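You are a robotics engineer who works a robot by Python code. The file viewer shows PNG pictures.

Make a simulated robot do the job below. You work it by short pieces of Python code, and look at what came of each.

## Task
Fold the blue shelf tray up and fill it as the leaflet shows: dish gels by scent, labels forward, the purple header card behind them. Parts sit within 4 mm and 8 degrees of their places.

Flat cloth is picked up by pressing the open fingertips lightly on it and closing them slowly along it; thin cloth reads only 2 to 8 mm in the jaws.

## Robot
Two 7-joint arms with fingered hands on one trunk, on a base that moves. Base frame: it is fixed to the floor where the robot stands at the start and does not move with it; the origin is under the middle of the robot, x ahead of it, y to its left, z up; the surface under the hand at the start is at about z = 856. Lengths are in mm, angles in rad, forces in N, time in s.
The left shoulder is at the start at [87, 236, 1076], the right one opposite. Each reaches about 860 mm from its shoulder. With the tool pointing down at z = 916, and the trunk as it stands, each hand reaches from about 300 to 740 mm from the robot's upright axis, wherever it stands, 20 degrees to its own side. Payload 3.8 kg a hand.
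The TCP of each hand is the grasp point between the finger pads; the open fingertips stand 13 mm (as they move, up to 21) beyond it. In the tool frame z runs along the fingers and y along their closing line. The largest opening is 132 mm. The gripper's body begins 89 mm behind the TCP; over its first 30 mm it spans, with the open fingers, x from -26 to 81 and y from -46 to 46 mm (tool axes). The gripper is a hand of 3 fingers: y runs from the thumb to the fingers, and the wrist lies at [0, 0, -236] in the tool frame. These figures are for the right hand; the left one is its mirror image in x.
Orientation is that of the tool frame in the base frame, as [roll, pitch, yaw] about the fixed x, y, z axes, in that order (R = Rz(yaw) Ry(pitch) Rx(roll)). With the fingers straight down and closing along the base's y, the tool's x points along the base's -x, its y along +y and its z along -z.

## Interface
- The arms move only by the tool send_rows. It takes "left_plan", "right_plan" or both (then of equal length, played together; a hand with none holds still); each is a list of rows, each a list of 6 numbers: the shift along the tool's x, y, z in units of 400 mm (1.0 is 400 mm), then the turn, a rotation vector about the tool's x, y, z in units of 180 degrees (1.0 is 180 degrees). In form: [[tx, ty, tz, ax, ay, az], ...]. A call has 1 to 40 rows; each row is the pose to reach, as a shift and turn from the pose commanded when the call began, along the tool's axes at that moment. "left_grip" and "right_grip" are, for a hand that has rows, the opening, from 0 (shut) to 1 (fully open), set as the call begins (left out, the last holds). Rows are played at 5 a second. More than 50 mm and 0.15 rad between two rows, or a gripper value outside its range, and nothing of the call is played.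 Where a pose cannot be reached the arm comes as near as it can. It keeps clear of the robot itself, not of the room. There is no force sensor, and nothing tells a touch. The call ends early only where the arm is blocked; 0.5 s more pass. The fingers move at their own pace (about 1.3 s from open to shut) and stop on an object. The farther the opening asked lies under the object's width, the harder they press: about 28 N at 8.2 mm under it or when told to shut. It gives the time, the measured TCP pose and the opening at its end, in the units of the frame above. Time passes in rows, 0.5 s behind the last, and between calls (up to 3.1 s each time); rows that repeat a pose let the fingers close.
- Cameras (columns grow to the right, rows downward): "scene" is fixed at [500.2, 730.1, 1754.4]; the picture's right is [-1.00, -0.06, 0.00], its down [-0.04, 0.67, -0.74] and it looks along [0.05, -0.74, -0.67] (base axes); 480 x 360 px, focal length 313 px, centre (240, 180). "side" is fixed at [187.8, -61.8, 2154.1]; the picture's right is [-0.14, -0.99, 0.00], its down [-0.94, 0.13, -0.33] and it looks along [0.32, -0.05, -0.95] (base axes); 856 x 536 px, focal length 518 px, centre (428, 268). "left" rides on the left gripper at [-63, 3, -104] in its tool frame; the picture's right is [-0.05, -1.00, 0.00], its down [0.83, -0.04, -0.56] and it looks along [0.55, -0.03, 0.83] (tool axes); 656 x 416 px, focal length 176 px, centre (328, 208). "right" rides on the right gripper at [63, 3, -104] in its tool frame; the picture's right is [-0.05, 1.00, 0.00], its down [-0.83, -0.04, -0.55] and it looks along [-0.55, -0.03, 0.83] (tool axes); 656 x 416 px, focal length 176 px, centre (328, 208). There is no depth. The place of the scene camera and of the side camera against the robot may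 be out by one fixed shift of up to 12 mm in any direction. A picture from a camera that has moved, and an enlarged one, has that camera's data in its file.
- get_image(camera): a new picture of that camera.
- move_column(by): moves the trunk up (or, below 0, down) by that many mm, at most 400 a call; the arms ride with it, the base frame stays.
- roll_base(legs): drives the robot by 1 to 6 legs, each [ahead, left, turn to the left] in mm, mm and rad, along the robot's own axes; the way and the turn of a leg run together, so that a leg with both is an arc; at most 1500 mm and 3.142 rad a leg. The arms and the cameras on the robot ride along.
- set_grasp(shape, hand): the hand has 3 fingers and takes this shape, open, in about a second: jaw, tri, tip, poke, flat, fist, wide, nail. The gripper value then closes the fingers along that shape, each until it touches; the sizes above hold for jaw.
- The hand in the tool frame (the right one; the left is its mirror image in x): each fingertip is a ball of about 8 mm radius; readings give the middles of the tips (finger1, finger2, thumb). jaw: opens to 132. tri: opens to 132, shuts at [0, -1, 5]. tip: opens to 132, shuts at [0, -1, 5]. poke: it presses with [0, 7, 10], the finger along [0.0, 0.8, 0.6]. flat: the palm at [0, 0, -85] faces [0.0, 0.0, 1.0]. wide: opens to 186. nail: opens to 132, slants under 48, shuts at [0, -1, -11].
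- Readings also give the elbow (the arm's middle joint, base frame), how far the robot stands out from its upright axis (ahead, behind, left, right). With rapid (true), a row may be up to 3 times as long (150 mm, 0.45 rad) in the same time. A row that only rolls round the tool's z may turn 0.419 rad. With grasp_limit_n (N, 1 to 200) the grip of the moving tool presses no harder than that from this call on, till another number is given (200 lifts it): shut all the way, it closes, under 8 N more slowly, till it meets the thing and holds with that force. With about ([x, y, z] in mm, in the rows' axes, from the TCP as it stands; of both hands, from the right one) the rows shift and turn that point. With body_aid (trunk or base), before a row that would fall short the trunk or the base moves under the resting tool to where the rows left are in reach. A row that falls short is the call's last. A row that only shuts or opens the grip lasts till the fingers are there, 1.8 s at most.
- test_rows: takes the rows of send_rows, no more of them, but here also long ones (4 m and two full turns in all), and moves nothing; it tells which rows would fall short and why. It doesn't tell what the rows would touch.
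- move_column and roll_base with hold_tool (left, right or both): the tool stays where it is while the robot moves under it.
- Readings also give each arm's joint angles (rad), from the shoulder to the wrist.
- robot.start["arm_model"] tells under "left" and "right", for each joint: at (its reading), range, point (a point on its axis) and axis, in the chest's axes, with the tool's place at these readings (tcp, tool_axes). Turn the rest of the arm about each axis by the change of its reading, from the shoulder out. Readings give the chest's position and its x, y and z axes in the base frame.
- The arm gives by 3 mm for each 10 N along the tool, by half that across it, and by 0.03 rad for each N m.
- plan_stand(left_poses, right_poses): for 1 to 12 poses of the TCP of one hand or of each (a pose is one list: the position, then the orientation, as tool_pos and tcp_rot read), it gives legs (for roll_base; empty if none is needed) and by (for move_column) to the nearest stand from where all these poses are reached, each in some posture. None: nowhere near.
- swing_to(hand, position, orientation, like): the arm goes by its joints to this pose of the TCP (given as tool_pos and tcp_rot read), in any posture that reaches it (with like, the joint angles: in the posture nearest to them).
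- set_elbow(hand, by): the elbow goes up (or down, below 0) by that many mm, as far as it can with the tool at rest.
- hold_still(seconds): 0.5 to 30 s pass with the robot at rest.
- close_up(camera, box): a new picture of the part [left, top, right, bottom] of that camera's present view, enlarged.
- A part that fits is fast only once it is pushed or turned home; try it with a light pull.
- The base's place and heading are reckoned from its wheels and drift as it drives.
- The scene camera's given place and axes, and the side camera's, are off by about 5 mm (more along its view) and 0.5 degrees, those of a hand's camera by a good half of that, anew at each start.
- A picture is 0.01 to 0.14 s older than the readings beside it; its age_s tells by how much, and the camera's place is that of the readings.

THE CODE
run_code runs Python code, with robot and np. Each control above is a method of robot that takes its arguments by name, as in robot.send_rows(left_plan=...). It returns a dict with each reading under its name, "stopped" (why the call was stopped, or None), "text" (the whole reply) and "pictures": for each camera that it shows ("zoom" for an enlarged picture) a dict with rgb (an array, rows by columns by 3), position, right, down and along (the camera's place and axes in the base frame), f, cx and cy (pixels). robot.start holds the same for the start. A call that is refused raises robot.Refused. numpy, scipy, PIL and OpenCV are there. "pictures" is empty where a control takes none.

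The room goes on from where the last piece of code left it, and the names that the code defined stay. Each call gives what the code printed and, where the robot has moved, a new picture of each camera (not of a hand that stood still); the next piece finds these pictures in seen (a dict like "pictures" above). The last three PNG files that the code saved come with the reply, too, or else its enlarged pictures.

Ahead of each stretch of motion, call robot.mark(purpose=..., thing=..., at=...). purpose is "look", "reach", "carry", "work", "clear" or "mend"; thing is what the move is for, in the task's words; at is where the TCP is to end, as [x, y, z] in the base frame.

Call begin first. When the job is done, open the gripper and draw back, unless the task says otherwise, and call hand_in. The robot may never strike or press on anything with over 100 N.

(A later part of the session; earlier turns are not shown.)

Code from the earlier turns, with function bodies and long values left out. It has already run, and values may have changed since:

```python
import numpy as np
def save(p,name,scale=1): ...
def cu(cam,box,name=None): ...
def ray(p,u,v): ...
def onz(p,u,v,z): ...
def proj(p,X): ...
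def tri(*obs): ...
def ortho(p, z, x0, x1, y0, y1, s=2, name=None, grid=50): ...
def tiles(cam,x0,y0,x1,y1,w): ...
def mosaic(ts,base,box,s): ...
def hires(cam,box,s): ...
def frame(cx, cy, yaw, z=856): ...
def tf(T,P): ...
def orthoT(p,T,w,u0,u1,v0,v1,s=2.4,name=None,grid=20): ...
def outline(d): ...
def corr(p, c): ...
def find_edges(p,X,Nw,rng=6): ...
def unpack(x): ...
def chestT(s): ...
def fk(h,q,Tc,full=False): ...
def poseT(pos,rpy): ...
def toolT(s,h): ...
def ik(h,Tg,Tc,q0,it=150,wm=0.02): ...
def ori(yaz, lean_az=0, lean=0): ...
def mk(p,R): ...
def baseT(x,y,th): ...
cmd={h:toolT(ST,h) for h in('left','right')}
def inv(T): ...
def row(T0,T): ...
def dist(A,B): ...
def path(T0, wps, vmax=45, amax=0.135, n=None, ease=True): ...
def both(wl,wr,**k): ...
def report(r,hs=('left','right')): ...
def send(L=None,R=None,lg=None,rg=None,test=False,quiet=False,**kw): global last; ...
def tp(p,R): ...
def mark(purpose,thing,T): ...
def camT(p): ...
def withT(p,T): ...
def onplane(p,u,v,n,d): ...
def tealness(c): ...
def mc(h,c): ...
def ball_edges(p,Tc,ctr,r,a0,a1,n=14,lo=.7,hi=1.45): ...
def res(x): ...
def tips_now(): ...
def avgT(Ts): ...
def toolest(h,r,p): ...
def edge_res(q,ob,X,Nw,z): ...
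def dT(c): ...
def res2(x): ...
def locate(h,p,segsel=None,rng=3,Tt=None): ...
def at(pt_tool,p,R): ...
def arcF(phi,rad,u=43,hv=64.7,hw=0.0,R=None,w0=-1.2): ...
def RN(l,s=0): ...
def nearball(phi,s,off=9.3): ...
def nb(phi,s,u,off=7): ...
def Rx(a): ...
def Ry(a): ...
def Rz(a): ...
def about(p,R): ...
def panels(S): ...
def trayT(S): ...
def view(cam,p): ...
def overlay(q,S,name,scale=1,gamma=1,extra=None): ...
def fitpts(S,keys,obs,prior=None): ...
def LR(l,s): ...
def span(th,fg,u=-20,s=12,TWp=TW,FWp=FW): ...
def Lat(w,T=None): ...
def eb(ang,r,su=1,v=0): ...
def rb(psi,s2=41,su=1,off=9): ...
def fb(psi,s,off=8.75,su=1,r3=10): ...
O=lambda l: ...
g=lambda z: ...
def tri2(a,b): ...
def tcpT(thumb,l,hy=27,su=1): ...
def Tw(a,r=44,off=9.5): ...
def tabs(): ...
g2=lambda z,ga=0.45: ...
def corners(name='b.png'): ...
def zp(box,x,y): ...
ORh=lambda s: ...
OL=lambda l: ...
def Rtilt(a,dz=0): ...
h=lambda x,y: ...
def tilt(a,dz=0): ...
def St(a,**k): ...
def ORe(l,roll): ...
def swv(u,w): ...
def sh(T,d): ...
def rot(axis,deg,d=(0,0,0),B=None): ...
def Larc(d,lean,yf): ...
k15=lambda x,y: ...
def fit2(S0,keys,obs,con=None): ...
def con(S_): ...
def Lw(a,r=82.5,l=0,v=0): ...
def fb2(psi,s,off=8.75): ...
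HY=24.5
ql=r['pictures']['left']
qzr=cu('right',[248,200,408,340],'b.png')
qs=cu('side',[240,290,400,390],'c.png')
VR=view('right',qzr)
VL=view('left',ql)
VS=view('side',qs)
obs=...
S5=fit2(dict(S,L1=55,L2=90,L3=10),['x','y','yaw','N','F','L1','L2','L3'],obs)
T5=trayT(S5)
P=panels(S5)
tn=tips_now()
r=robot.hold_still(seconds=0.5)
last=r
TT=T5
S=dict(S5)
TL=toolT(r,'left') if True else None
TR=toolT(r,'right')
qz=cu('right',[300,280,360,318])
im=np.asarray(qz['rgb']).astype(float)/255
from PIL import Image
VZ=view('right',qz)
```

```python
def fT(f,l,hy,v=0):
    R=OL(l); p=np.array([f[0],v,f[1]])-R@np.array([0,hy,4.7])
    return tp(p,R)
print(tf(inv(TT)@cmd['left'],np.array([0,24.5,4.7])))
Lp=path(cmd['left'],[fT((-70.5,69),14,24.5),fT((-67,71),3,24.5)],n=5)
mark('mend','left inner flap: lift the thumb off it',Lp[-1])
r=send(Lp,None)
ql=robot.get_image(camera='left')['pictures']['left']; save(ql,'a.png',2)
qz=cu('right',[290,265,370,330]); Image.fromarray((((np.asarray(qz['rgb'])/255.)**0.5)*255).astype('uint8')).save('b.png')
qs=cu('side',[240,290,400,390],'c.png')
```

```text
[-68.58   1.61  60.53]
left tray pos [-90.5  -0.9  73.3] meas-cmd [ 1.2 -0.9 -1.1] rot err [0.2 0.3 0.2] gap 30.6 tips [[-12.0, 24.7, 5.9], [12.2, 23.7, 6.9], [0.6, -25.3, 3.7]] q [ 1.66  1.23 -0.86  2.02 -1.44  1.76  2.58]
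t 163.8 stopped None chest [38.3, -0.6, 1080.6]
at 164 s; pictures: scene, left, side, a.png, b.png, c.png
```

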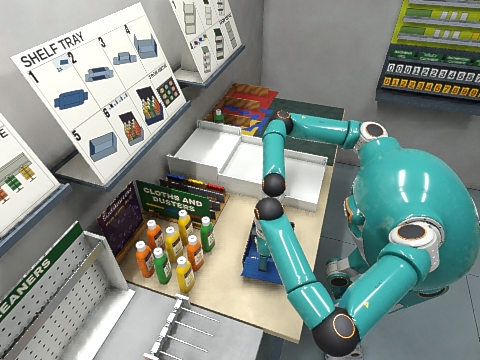

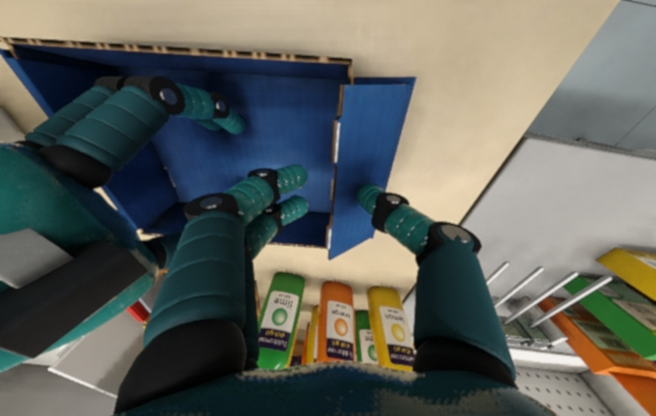

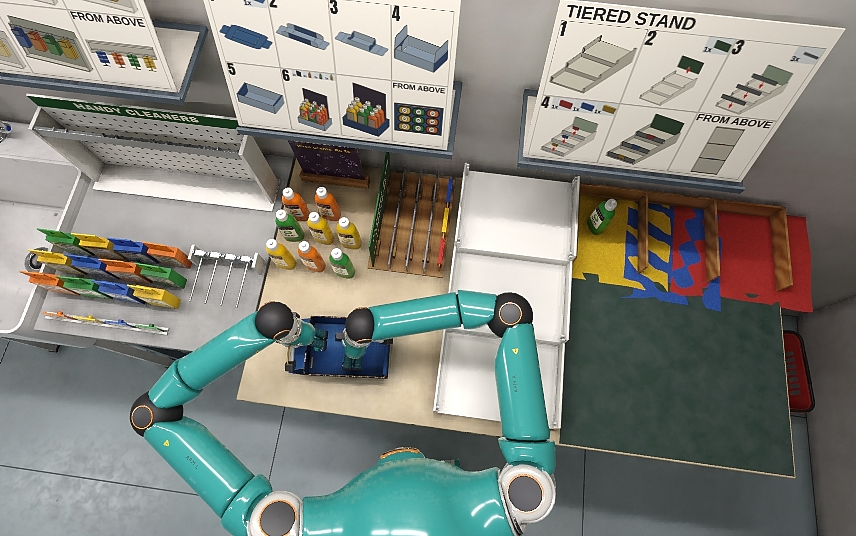

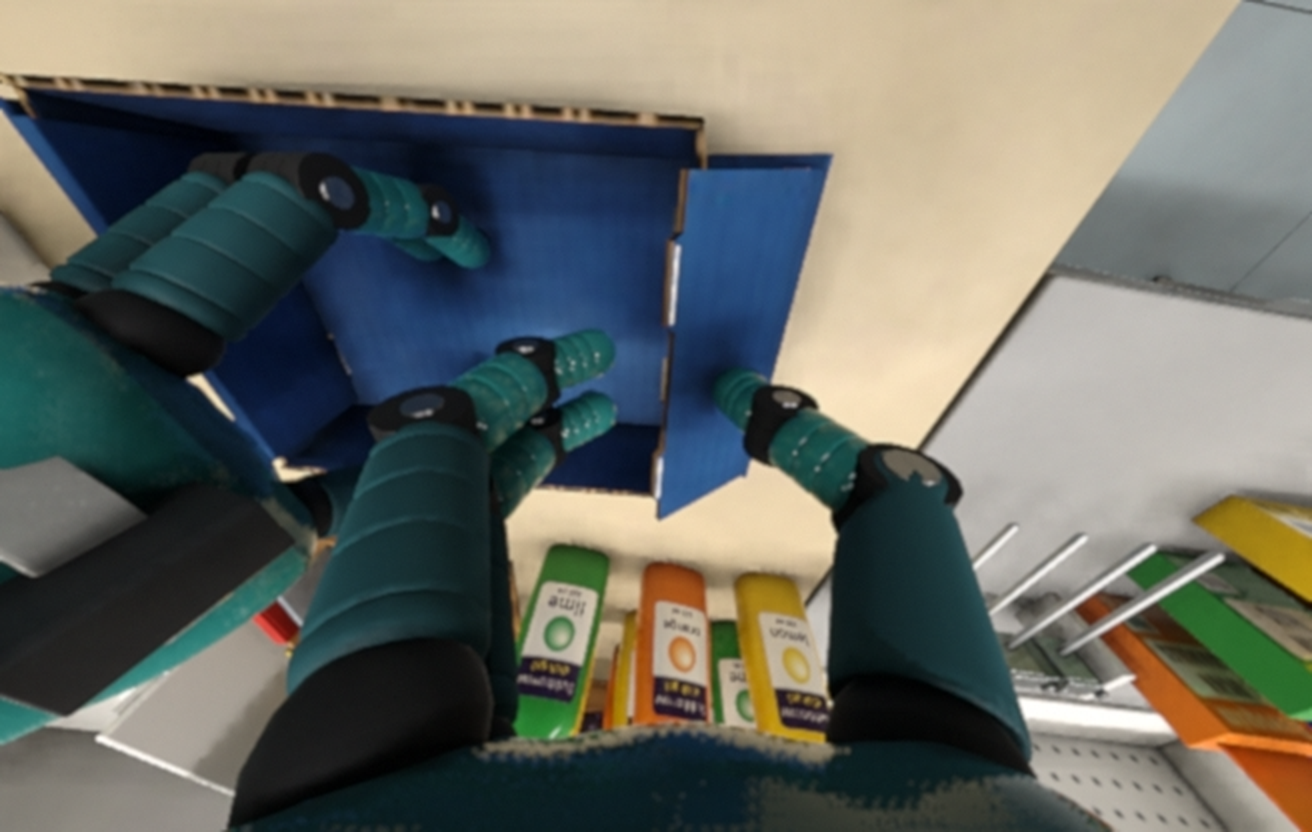

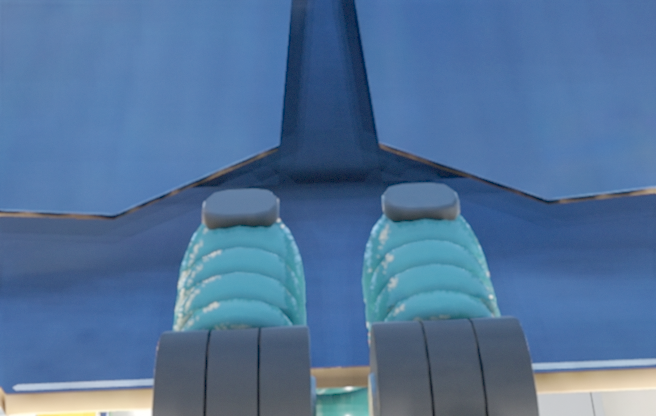

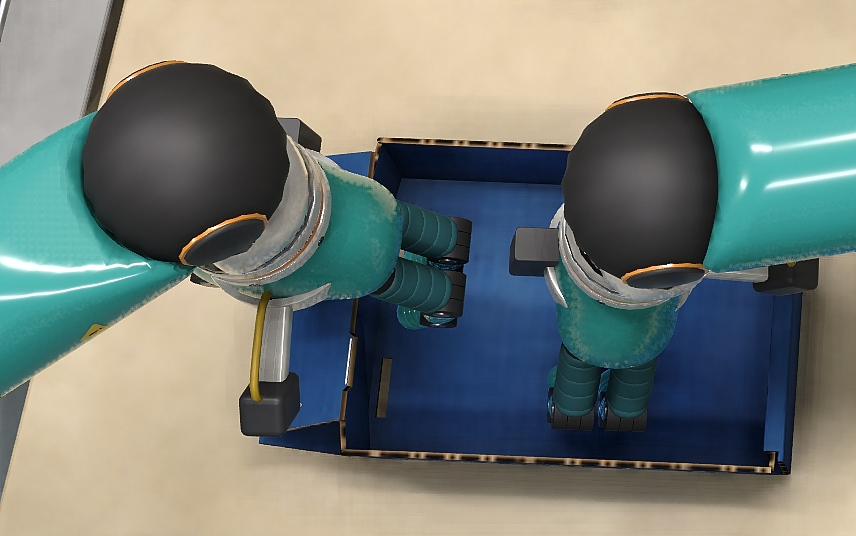

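```python
VL=view('left',ql); VS=view('side',qs)
obs=[(VS,'N',(-95.5,-118.4),(341,451)),(VS,'F',(-95.5,118.4),(377,141)),(VS,'N',(95.5,-118.4),(774,469)),
(VS,'L1',(-151.5,-67,0),(259,444)),(VS,'L3',(-209.2,-59.8,0),(339,419)),(VS,'base',(-89.4,-20.8),(392,359)),(VS,'base',(-89.4,-48.3),(386,418)),
(VL,'L1',(-151.5,-67,0),h(831,155)),(VL,'L3',(-209.2,-59.8,0),h(688,169)),(VL,'N',(-95.5,-118.4),h(702,127)),(VL,'L3',(-209.2,59.8,0),h(661,518)),(VL,'L1',(-151.5,67,0),h(746,476))]
S6=fit2(dict(S,L1=47,L2=90,L3=1),['x','y','yaw','N','F','L1','L2'],obs)
overlay(VL,S6,'b.png',2,0.6); overlay(VS,S6,'c.png',1,0.7)
P=panels(S6)
for pn,pt in [('L1',(-151.5,0,0)),('L2',(-158.5,0,0)),('L3',(-209.2,0,0))]:
    print(pn, tf(P[pn][0],np.array(pt,float)).round(1))
```

```text
{'x': 437.19, 'y': 99.52, 'yaw': -10.51, 'N': 84.09, 'F': 83.82, 'R1': 90.0, 'eRF': 90.0, 'eRN': 90.0, 'R2': 90.0, 'R3': 90.0, 'z': 850.7, 'ry': 0.0, 'eLN': 81.09, 'eLF': 81.66, 'L1': 44.57, 'L2': 94.34, 'L3': 1.0} [1.1 0.6 1.4 0.8 1.6 0.4 0.3 0.8 2.2 0.2 1.6 0.4]
L1 [-136.6    0.    38.2]
L2 [-131.3    0.    44.1]
L3 [-92.5   0.   76.7]
at 164 s; pictures: b.png, c.png
```

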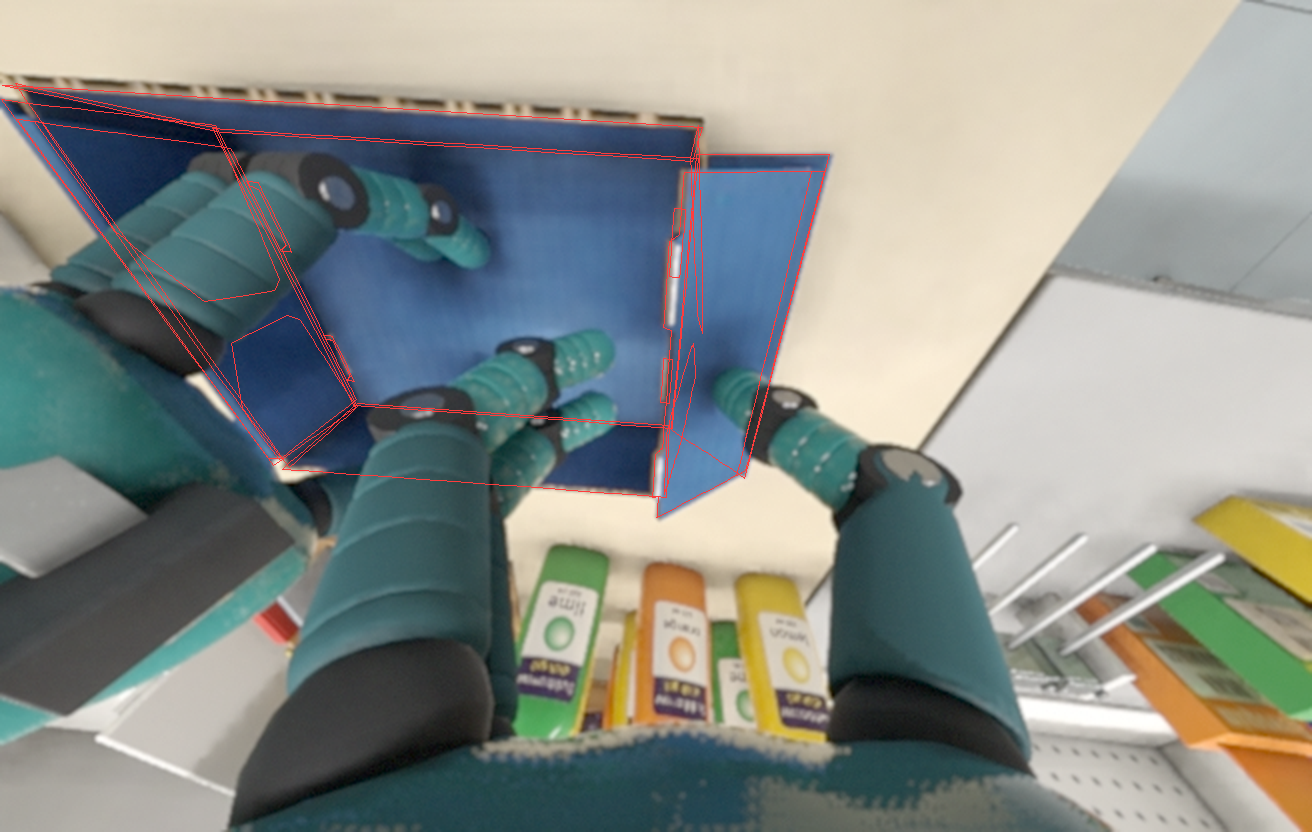

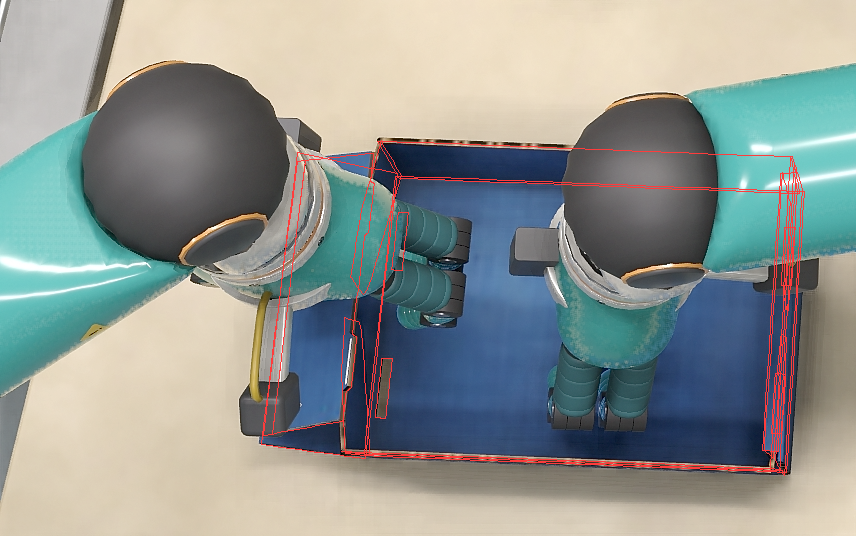

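```python
S=dict(S6); TT=trayT(S)
full=robot.get_image(camera='side')['pictures']['side']; VF=view('side',full)
for px in [(178,303),(165,333),(186,262)]:
    print(px,[onz(VF,*px,z).round(0).tolist() for z in (850,920,1000)])
def Tw2(a,r=43,off=9.5): return Tw(a,r,off)
wA=[tcpT((125,82),14,HY,-1),tcpT((143,80),30,HY,-1),tcpT((156,63),44,HY,-1)]
wB=[tcpT((151,38),51,HY,-1),tcpT((140,27),52,HY,-1),tcpT(Tw2(55),50,HY,-1),tcpT(Tw2(70),42,HY,-1),tcpT(Tw2(88,44),30,HY,-1),tp((-85,0,57),OL(19))]
LA=path(cmd['left'],wA,n=8); LB=path(LA[-1],wB,n=14)
for T in LA+LB:
    print(tf(inv(TT)@T,np.array([0,-HY,4.]))[[0,2]].round(0),tf(inv(TT)@T,np.array([0,HY,4.7]))[[0,2]].round(0),'wrist',tf(T,np.array([0,0,-236.])).round(0))
r=send(LA+LB,None,test=True)
z=cu('side',[20,200,260,350],'a.png')
```

```text
(178, 303) [[623.0, 528.0, 850.0], [599.0, 496.0, 920.0], [573.0, 459.0, 1000.0]]
(165, 333) [[548.0, 559.0, 850.0], [529.0, 526.0, 920.0], [506.0, 488.0, 1000.0]]
(186, 262) [[734.0, 508.0, 850.0], [704.0, 477.0, 920.0], [670.0, 442.0, 1000.0]]
[-118.   75.] [-69.  79.] wrist [ 459.  217. 1166.]
[-123.   81.] [-75.  91.] wrist [ 465.  246. 1172.]
[-129.   82.] [-82.  96.] wrist [ 470.  276. 1169.]
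[-136.   82.] [-91. 101.] wrist [ 476.  306. 1162.]
[-143.   80.] [-100.  104.] wrist [ 481.  336. 1152.]
[-148.   76.] [-108.  104.] wrist [ 486.  363. 1136.]
[-154.   67.] [-116.   99.] wrist [ 491.  389. 1114.]
[-156.   63.] [-120.   97.] wrist [ 493.  399. 1103.]
[-155.   57.] [-121.   92.] wrist [ 494.  405. 1093.]
[-153.   45.] [-120.   82.] wrist [ 495.  412. 1072.]
[-147.   31.] [-115.   69.] wrist [ 495.  413. 1050.]
[-130.   31.] [-98.  68.] wrist [ 492.  392. 1055.]
[-125.   35.] [-91.  70.] wrist [ 489.  378. 1068.]
[-122.   38.] [-86.  71.] wrist [ 486.  365. 1079.]
[-119.   40.] [-81.  71.] wrist [ 484.  350. 1090.]
[-115.   42.] [-75.  70.] wrist [ 481.  335. 1099.]
[-111.   43.] [-70.  70.] wrist [ 478.  319. 1108.]
[-109.   45.] [-66.  69.] wrist [ 475.  305. 1115.]
[-108.   46.] [-64.  67.] wrist [ 473.  291. 1121.]
[-107.   46.] [-62.  65.] wrist [ 470.  278. 1126.]
[-107.   46.] [-61.  62.] wrist [ 468.  264. 1130.]
[-107.   45.] [-60.  61.] wrist [ 467.  259. 1131.]
every row is in reach
left fingertips at the last pose, as now bent (base frame): [[436.0, 161.0, 909.0], [460.0, 156.0, 909.0], [457.0, 205.0, 895.0]]
at 164 s; pictures: scene, side, a.png
```

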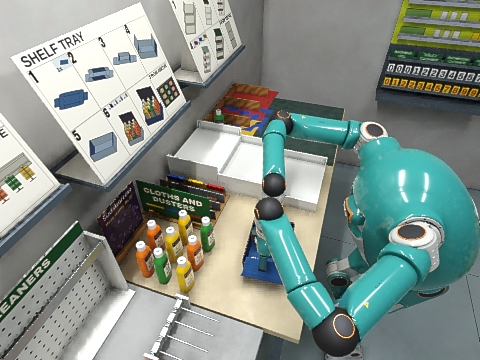

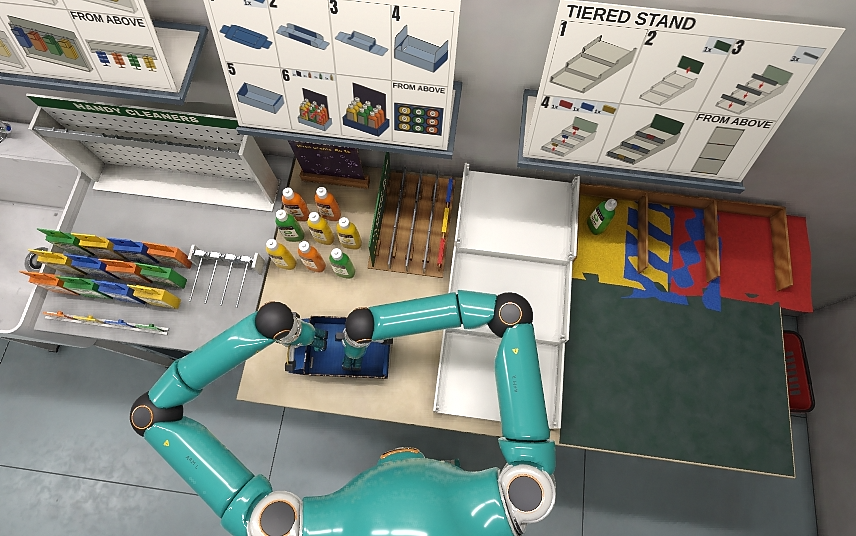

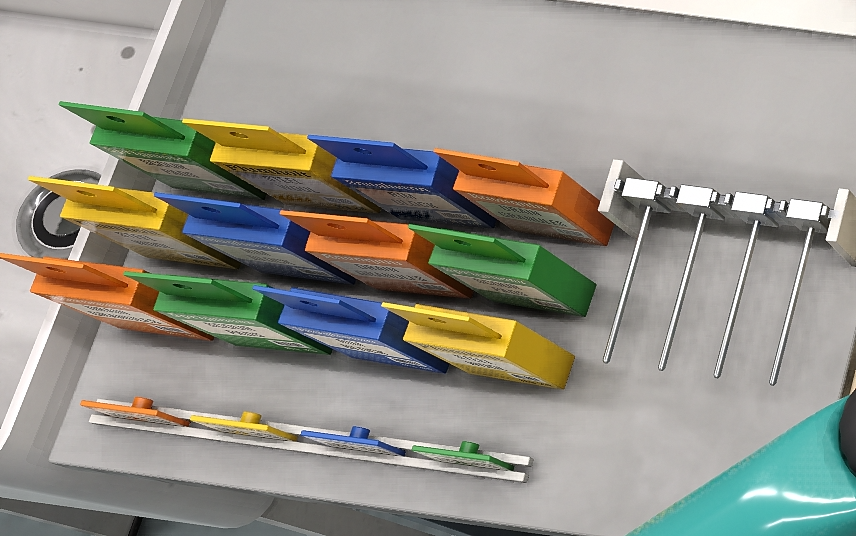

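```python
mark('mend','left end wall: regrip from outside',LA[-1])
r=send(LA,None)
ql=robot.get_image(camera='left')['pictures']['left']; save(ql,'a.png',2)
qs=cu('side',[240,290,400,390],'c.png')
```

```text
left tray pos [-141.2    1.    80.5] meas-cmd [-0.1  1.  -2.4] rot err [ 0.2 -0.3  0.1] gap 30.5 tips [[-12.0, 24.7, 5.9], [12.2, 23.7, 6.9], [-0.1, -25.1, 5.3]] q [ 1.15  1.48 -0.54  1.74 -0.87  1.4   1.91]
t 165.8 stopped None chest [39.0, 0.2, 1081.8]
at 166 s; pictures: scene, right, left, side, a.png, c.png
```

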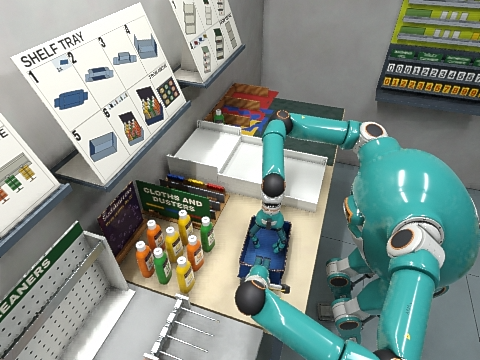

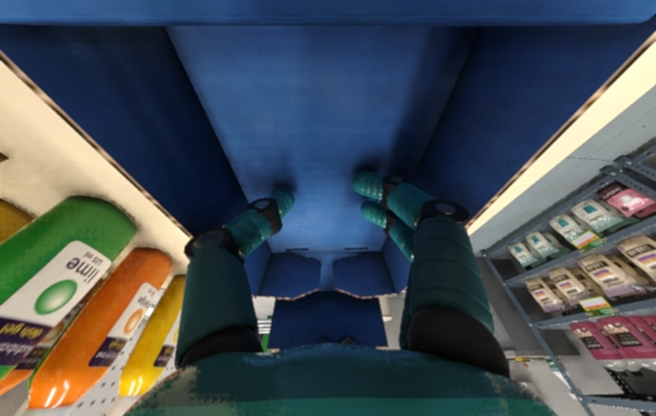

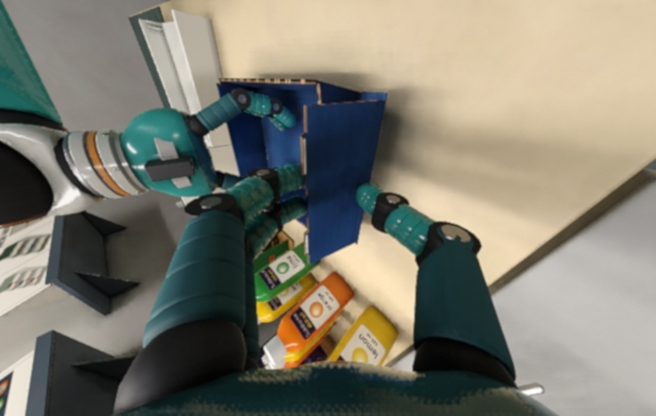

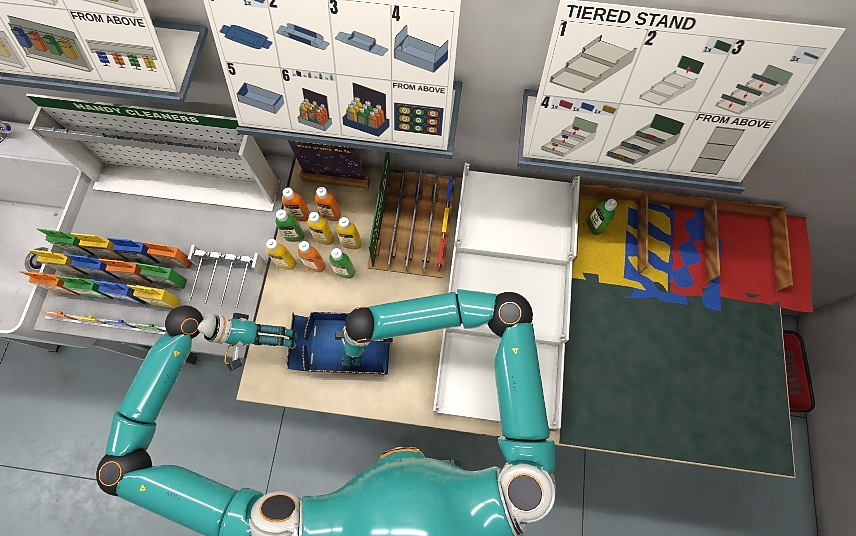

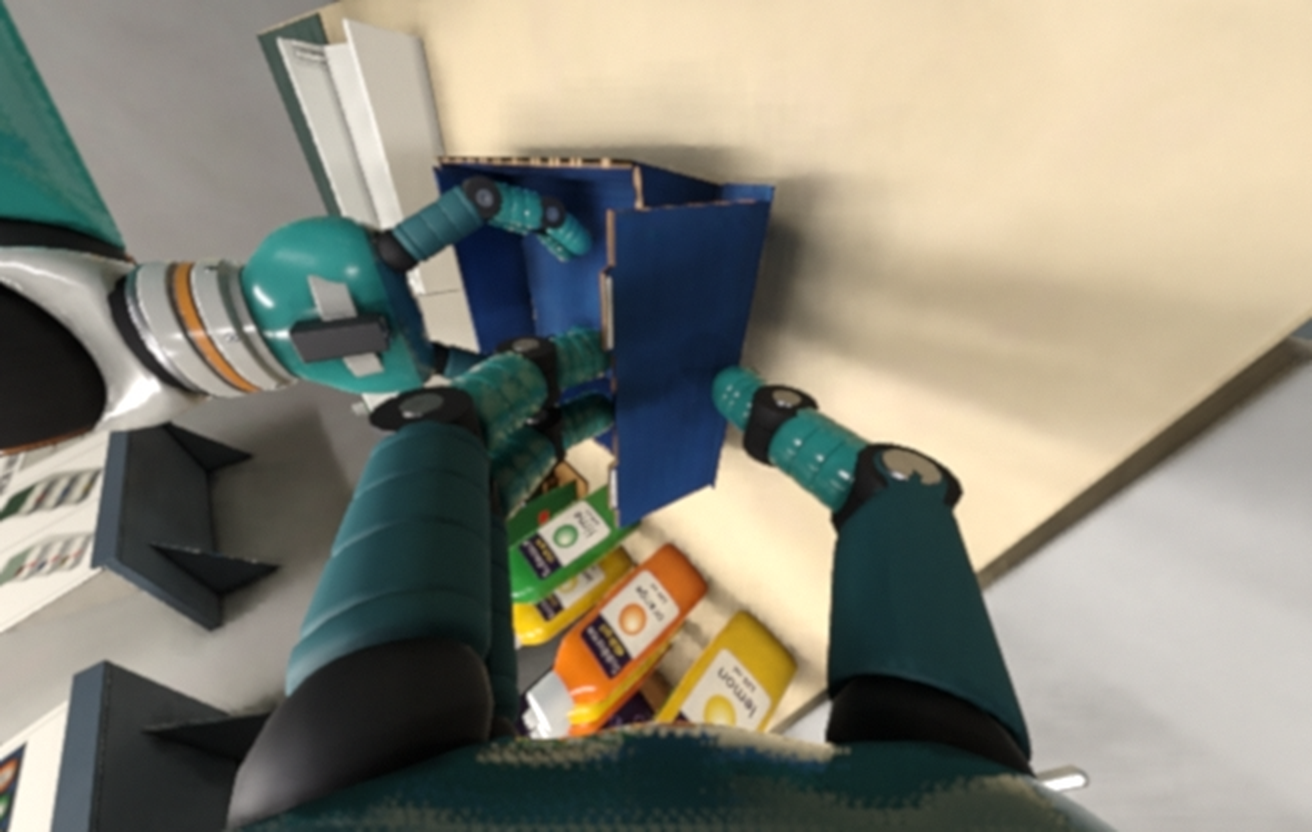

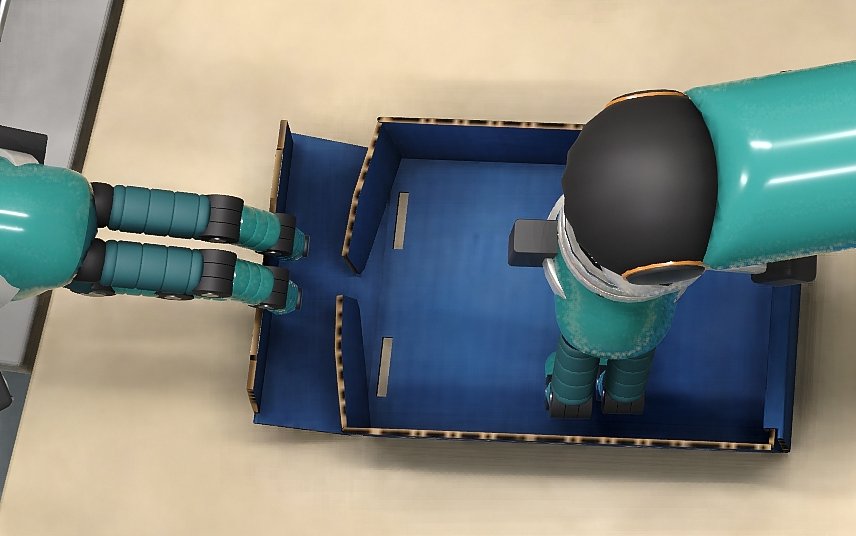

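```python
VL=view('left',ql); VS=view('side',qs); qr=seen['right']; VR=view('right',qr)
obs=[(VS,'N',(-95.5,-118.4),(343,429)),(VS,'F',(-95.5,118.4),(379,121)),(VS,'N',(95.5,-118.4),(773,447)),
(VS,'L1',(-151.5,-67,0),(253,423)),(VS,'L3',(-209.2,-59.8),(255,411)),(VS,'L3',(-209.2,59.8),(286,121)),(VS,'base',(-89.4,-20.8),(392,338)),(VS,'base',(-89.4,-48.3),(386,397)),
(VS,'base',(-89.4,20.8),(404,249)),(VS,'base',(-89.4,48.3),(409,193)),
(VL,'L1',(-151.5,-67,0),h(774,187)),(VL,'L3',(-209.2,-59.8,0),h(614,211)),(VL,'N',(-95.5,-118.4),h(636,165)),(VL,'L3',(-209.2,59.8,0),h(622,527)),(VL,'L1',(-151.5,67,0),h(713,488))]
S7=fit2(dict(S,L1=44,L2=55,L3=1),['x','y','yaw','N','F','L1','L2'],obs)
overlay(VL,S7,'b.png',2,0.6); overlay(VS,S7,'c.png',1,0.7); overlay(VR,S7,'a.png',2,0.6)
P=panels(S7)
for pn,pt in [('L1',(-151.5,0,0)),('L2',(-158.5,0,0)),('L3',(-209.2,0,0))]:
    print(pn, tf(P[pn][0],np.array(pt,float)).round(1))
T7=trayT(S7)
TL=toolT(last,'left')
for p in last['left_fingertips']: print(tf(inv(T7)@TL,np.array(p)).round(1))
TR=toolT(last,'right')
for p in last['right_fingertips']: print(tf(inv(T7)@TR,np.array(p)).round(1))
print(last['right_fingertips'], (inv(T7)@TR)[:3,3], (inv(T7)@cmd['right'])[:3,3], last['robot x, y, heading'])
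```

```text
{'x': 446.78, 'y': 98.44, 'yaw': -10.49, 'N': 83.91, 'F': 83.95, 'R1': 90.0, 'eRF': 90.0, 'eRN': 90.0, 'R2': 90.0, 'R3': 90.0, 'z': 850.7, 'ry': 0.0, 'eLN': 81.09, 'eLF': 81.66, 'L1': 38.58, 'L2': 62.34, 'L3': 1.0} [ 1.   0.7  0.5  2.  20.6  1.3  1.1  0.7  1.7  0.1  1.   1.2  1.   1.5  1.3]
L1 [-140.3    0.    33.9]
L2 [-139.3    0.    41.6]
L3 [-128.8    0.    91.2]
[-118.7  -20.6   93.5]
[-118.8    3.6   92.1]
[-154.8   -8.7   59.2]
[ 15.5 -26.1  12.3]
[ -7.8 -33.9  16.5]
[ 1.2 31.2 15.6]
[[12.0, 24.7, 4.0], [-12.0, 31.3, 5.7], [0.2, -33.2, 3.6]] [ 3.56 -1.97 19.1 ] [ 3.12 -4.24 10.  ] [-0.9, 2.0, -0.0]
at 166 s; pictures: b.png, c.png, a.png
```

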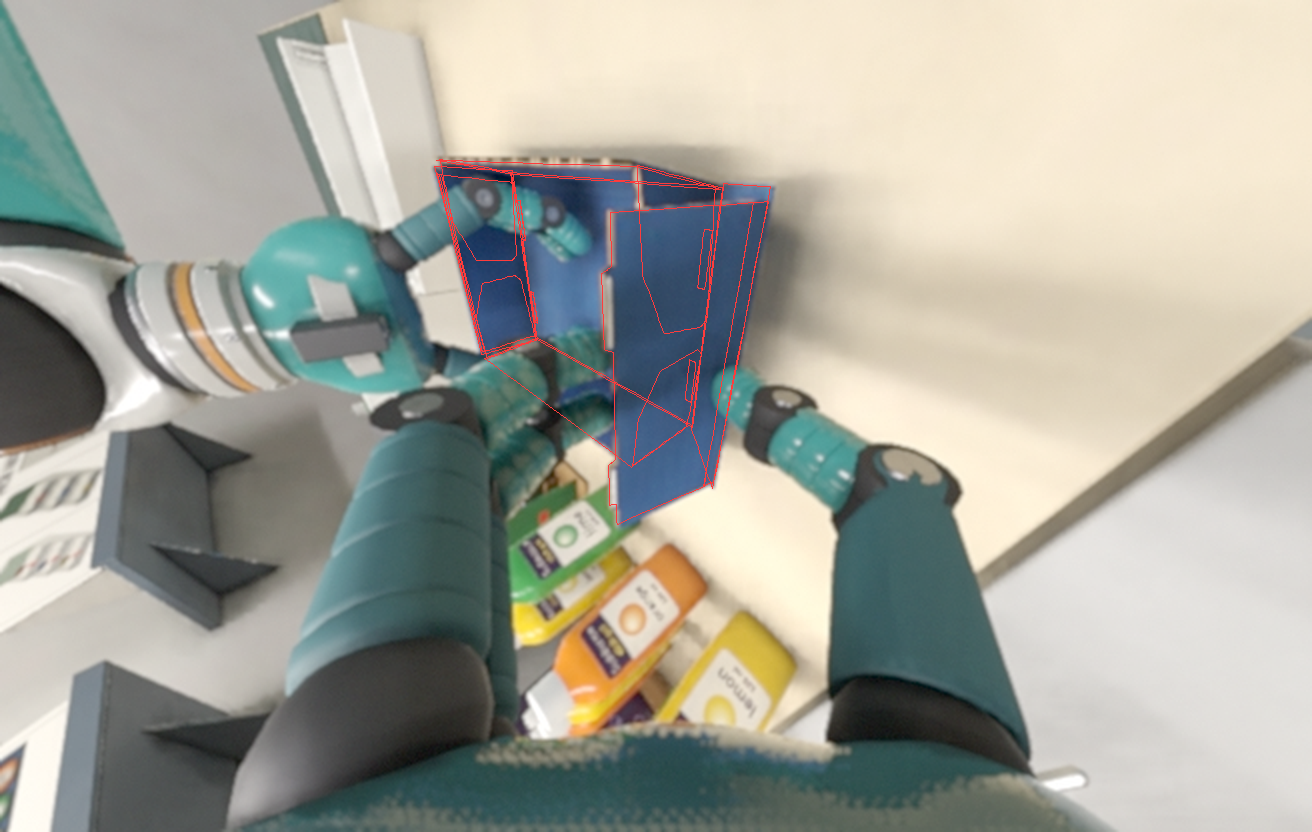

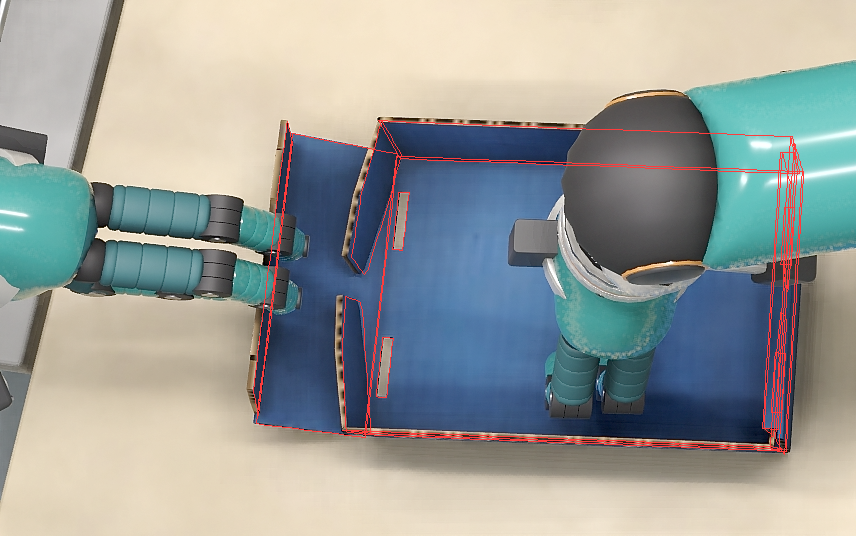

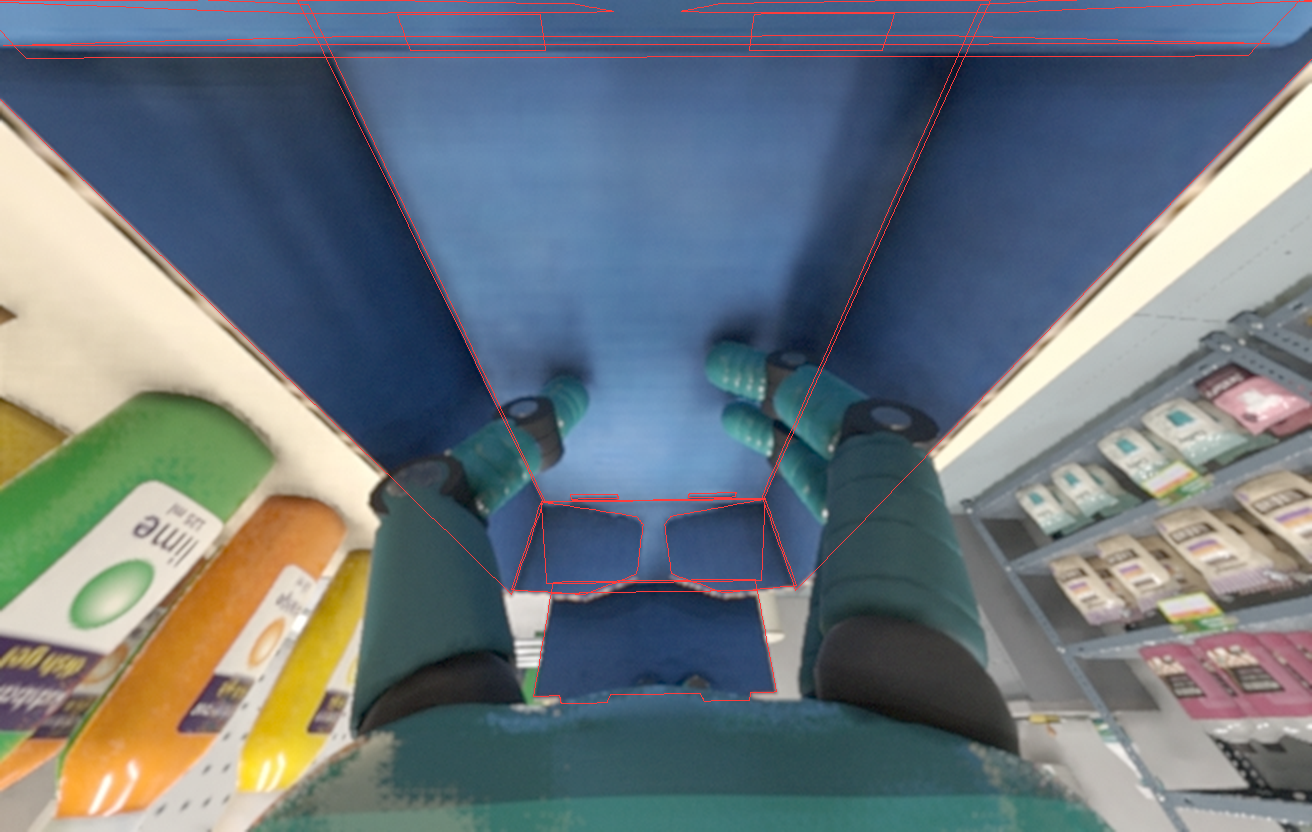

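```python
S=dict(S7); TT=trayT(S)
def show(Lp,hy=24.5):
    for T in Lp:
        print(tf(inv(TT)@T,np.array([0,-hy,4.])).round(0),tf(inv(TT)@T,np.array([0,hy,4.7]))[[0,2]].round(0),round(np.degrees(np.arcsin((inv(TT)@T)[0,2]))),end=' | ')
    print()
seg1=[fT((-120,104),46,HY,-7),fT((-128,111),48,HY,-5),fT((-141,109),51,HY,-2),fT((-149,97),54,HY,0),tcpT((170,42),56,HY,-1),tcpT((161,28),58,HY,-1),tcpT((150,21),58,HY,-1),tcpT((140,22),58,HY,-1),tcpT(Tw2(47),57,HY,-1),tcpT(Tw2(56),54,HY,-1)]
show(seg1)
r=send(seg1,None,test=True)
```

```text
[-155.   -7.   69.] [-120.  104.] 46 | [-161.   -5.   75.] [-128.  111.] 48 | [-172.   -2.   71.] [-141.  109.] 51 | [-178.   -0.   58.] [-149.   97.] 54 | [-170.   -0.   42.] [-142.   82.] 56 | [-161.   -0.   28.] [-134.   69.] 58 | [-150.   -0.   21.] [-123.   62.] 58 | [-140.   -0.   22.] [-113.   63.] 58 | [-134.   -0.   26.] [-106.   67.] 57 | [-129.   -0.   32.] [-100.   71.] 54 | 
every row is in reach
left fingertips at the last pose, as now bent (base frame): [[453.0, 198.0, 919.0], [477.0, 194.0, 919.0], [470.0, 225.0, 880.0]]
at 166 s; pictures: scene, side
```

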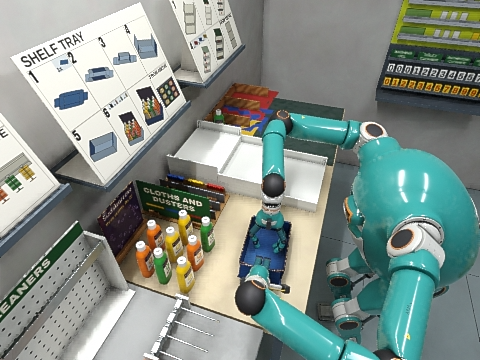

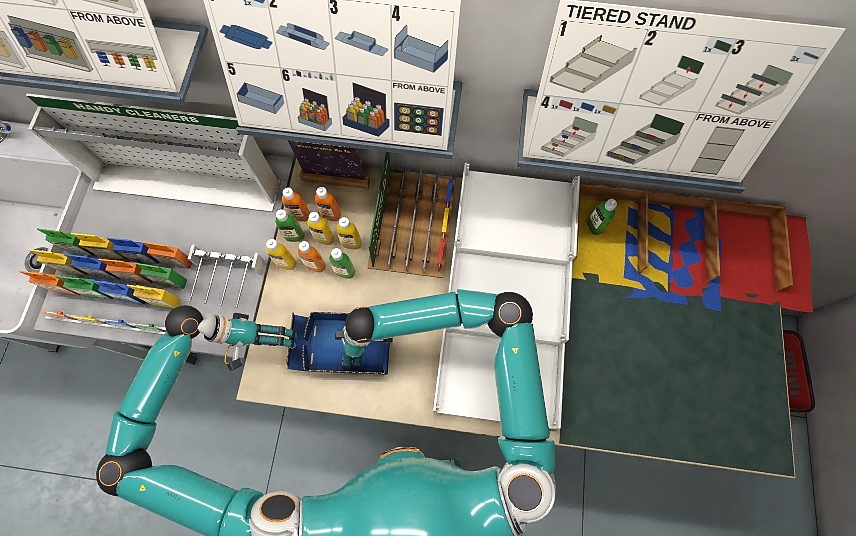

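```python
mark('mend','left end wall: regrip from outside and raise it',seg1[-1])
r=send(seg1,None)
ql=robot.get_image(camera='left')['pictures']['left']; save(ql,'a.png',2)
qs=cu('side',[240,290,400,390],'c.png')
report(r,('right',))
```

```text
left tray pos [-118.3    0.2   52.3] meas-cmd [-0.   0.2 -1.5] rot err [ 0.3 -0.3  0.1] gap 31.2 tips [[-12.0, 24.7, 5.9], [11.6, 24.3, 5.0], [0.5, -26.6, 5.5]] q [ 1.07  1.39 -0.54  1.68 -0.79  1.33  1.8 ]
t 168.9 stopped None chest [38.4, -0.8, 1081.2]
right tray pos [ 3.2 -8.9 19.7] meas-cmd [ 0.1 -4.7  9.7] rot err [-1.1 -0.1  0.1] gap 46.3 tips [[11.3, 32.7, 5.9], [-12.0, 31.3, 5.7], [-0.4, -32.1, 3.7]] q [ 2.1   0.62 -1.44  1.74  1.68 -1.2  -1.44]
t 168.9 stopped None chest [38.4, -0.8, 1081.2]
at 169 s; pictures: scene, right, left, side, a.png, c.png
```

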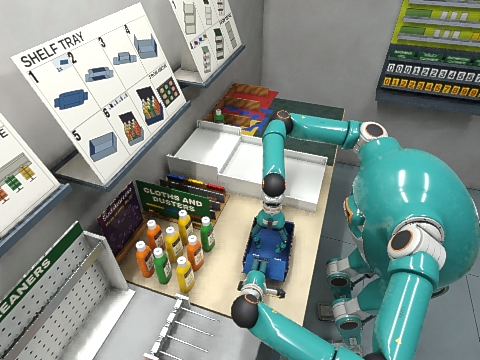

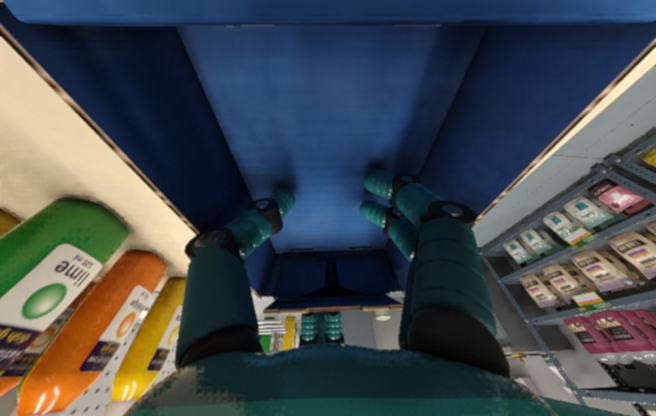

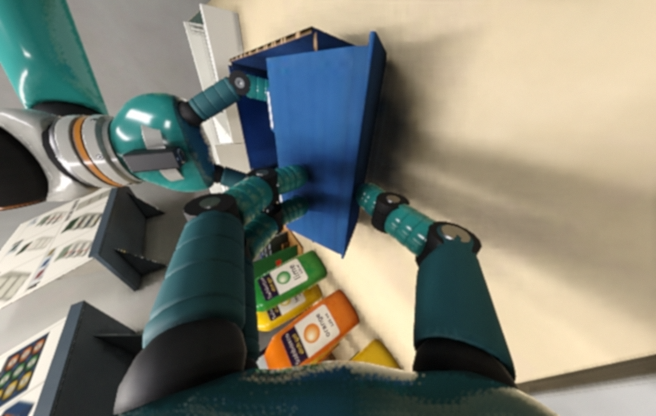

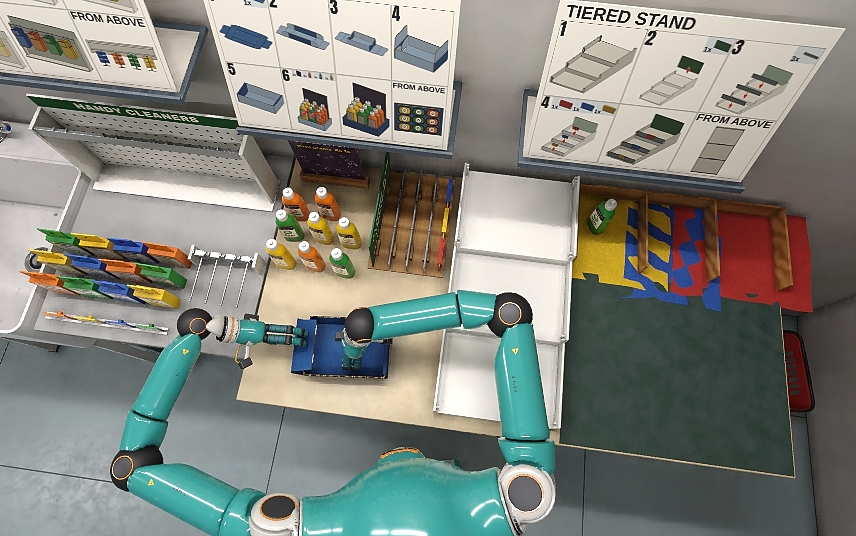

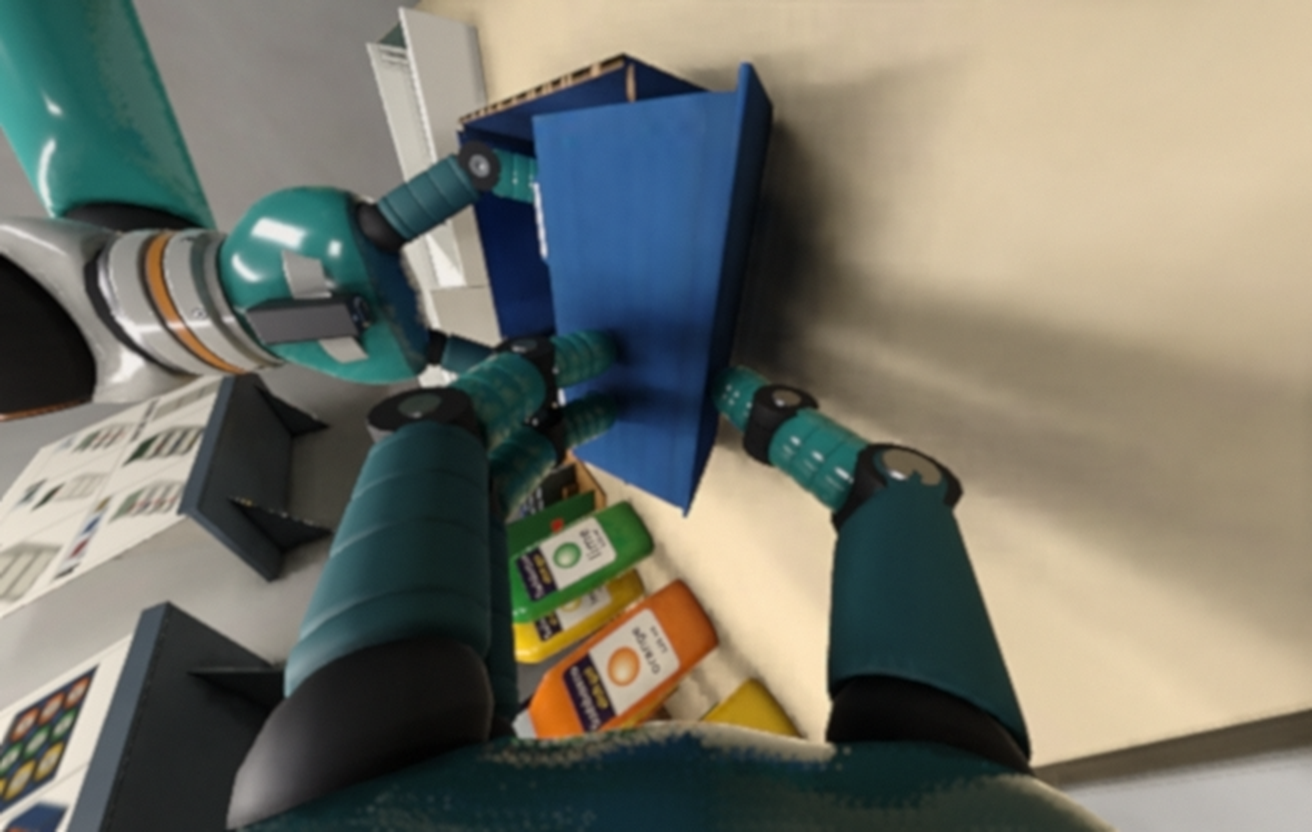

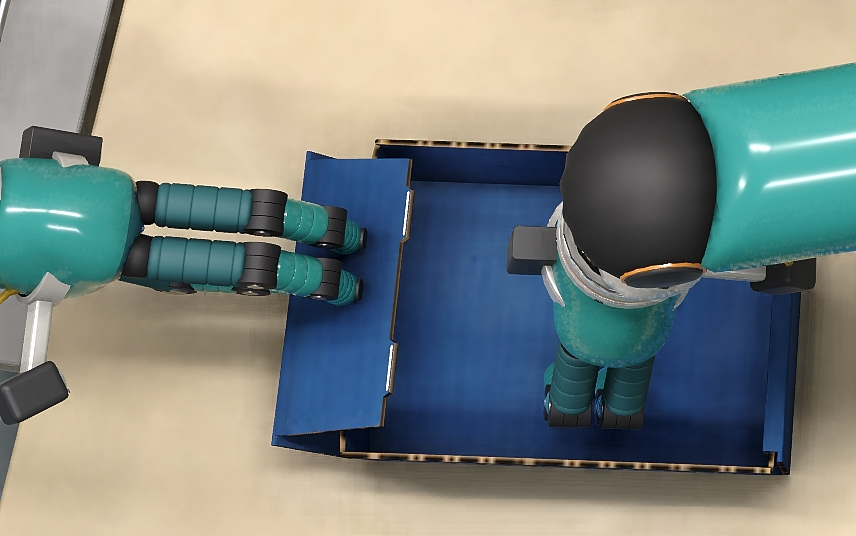

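```python
VL=view('left',ql); VS=view('side',qs)
obs=[(VS,'N',(-95.5,-118.4),(341,453)),(VS,'F',(-95.5,118.4),(376,143)),(VS,'N',(95.5,-118.4),(773,470)),
(VS,'L1',(-151.5,-67,0),(272,445)),(VS,'L1',(-151.5,67,0),(306,151)),(VS,'L3',(-209.2,-59.8,0),(382,426)),(VS,'L3',(-209.2,59.8,0),(409,159)),
(VL,'L1',(-151.5,-67,0),h(751,64)),(VL,'L3',(-209.2,-59.8,0),h(534,118)),(VL,'N',(-95.5,-118.4),h(627,62)),(VL,'L1',(-151.5,67,0),h(686,516))]
S8=fit2(dict(S,L1=55,L2=100,L3=1),['x','y','yaw','L1','L2'],obs)
S=dict(S8); TT=trayT(S)
print((inv(TT)@cmd['left']).round(2))
def sh(T,v): 
    T=T.copy(); T[:3,3]+=TT[:3,1]*v; return T
Lp=path(cmd['left'],[sh(tcpT(Tw2(70),45,HY,-1),7),sh(tcpT(Tw2(88,44),31,HY,-1),4),tp((-85,3,57),OL(19))],n=10)
show(Lp)
Rt=cmd['right'].copy(); Rt[2,3]+=3
mark('work','raise the left end wall and roll its inner flap',Lp[-1])
r=send(Lp,path(cmd['right'],[Rt],n=10))
ql=robot.get_image(camera='left')['pictures']['left']; save(ql,'a.png',2)
qz=cu('right',[248,200,408,340]); Image.fromarray((((np.asarray(qz['rgb'])/255.)**0.5)*255).astype('uint8')).save('b.png')
qs=cu('side',[240,290,400,390],'c.png')
```

```text
{'x': 436.58, 'y': 100.13, 'yaw': -10.31, 'N': 83.91, 'F': 83.95, 'R1': 90.0, 'eRF': 90.0, 'eRN': 90.0, 'R2': 90.0, 'R3': 90.0, 'z': 850.7, 'ry': 0.0, 'eLN': 81.09, 'eLF': 81.66, 'L1': 55.8, 'L2': 99.05, 'L3': 1.0} [1.3 0.6 1.  1.1 1.9 1.6 0.3 1.4 0.9 1.3 1.2]
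[[   0.      0.59    0.81 -118.43]
 [   1.     -0.     -0.     10.72]
 [  -0.      0.81   -0.59   53.81]
 [   0.      0.      0.      1.  ]]
[-128.   10.   33.] [-97.  72.] 52 | [-124.    8.   37.] [-91.  73.] 48 | [-120.    7.   39.] [-85.  73.] 44 | [-116.    6.   41.] [-78.  72.] 40 | [-112.    5.   43.] [-72.  71.] 36 | [-109.    4.   44.] [-67.  70.] 32 | [-108.    4.   46.] [-64.  68.] 29 | [-107.    3.   46.] [-62.  66.] 25 | [-107.    3.   46.] [-61.  62.] 21 | [-107.    3.   45.] [-60.  61.] 19 | 
left tray pos [-86.    3.   57.8] meas-cmd [-1.  -0.   0.8] rot err [0.1 0.1 0.1] gap 31.6 tips [[-12.0, 24.7, 5.9], [11.3, 22.8, 6.5], [0.0, -25.3, 4.0]] q [ 1.5   1.33 -0.78  1.98 -1.3   1.51  2.4 ]
right tray pos [ 2.4  1.8 19.4] meas-cmd [-0.5 -4.3  6.4] rot err [-0.6 -0.2  0.1] gap 45.5 tips [[12.0, 30.5, 5.1], [-12.0, 31.3, 5.7], [-0.4, -32.1, 3.7]] q [ 2.11  0.62 -1.44  1.75  1.67 -1.2  -1.43]
t 171.4 stopped None chest [38.7, -0.6, 1081.2]
at 171 s; pictures: scene, left, side, a.png, b.png, c.png
```

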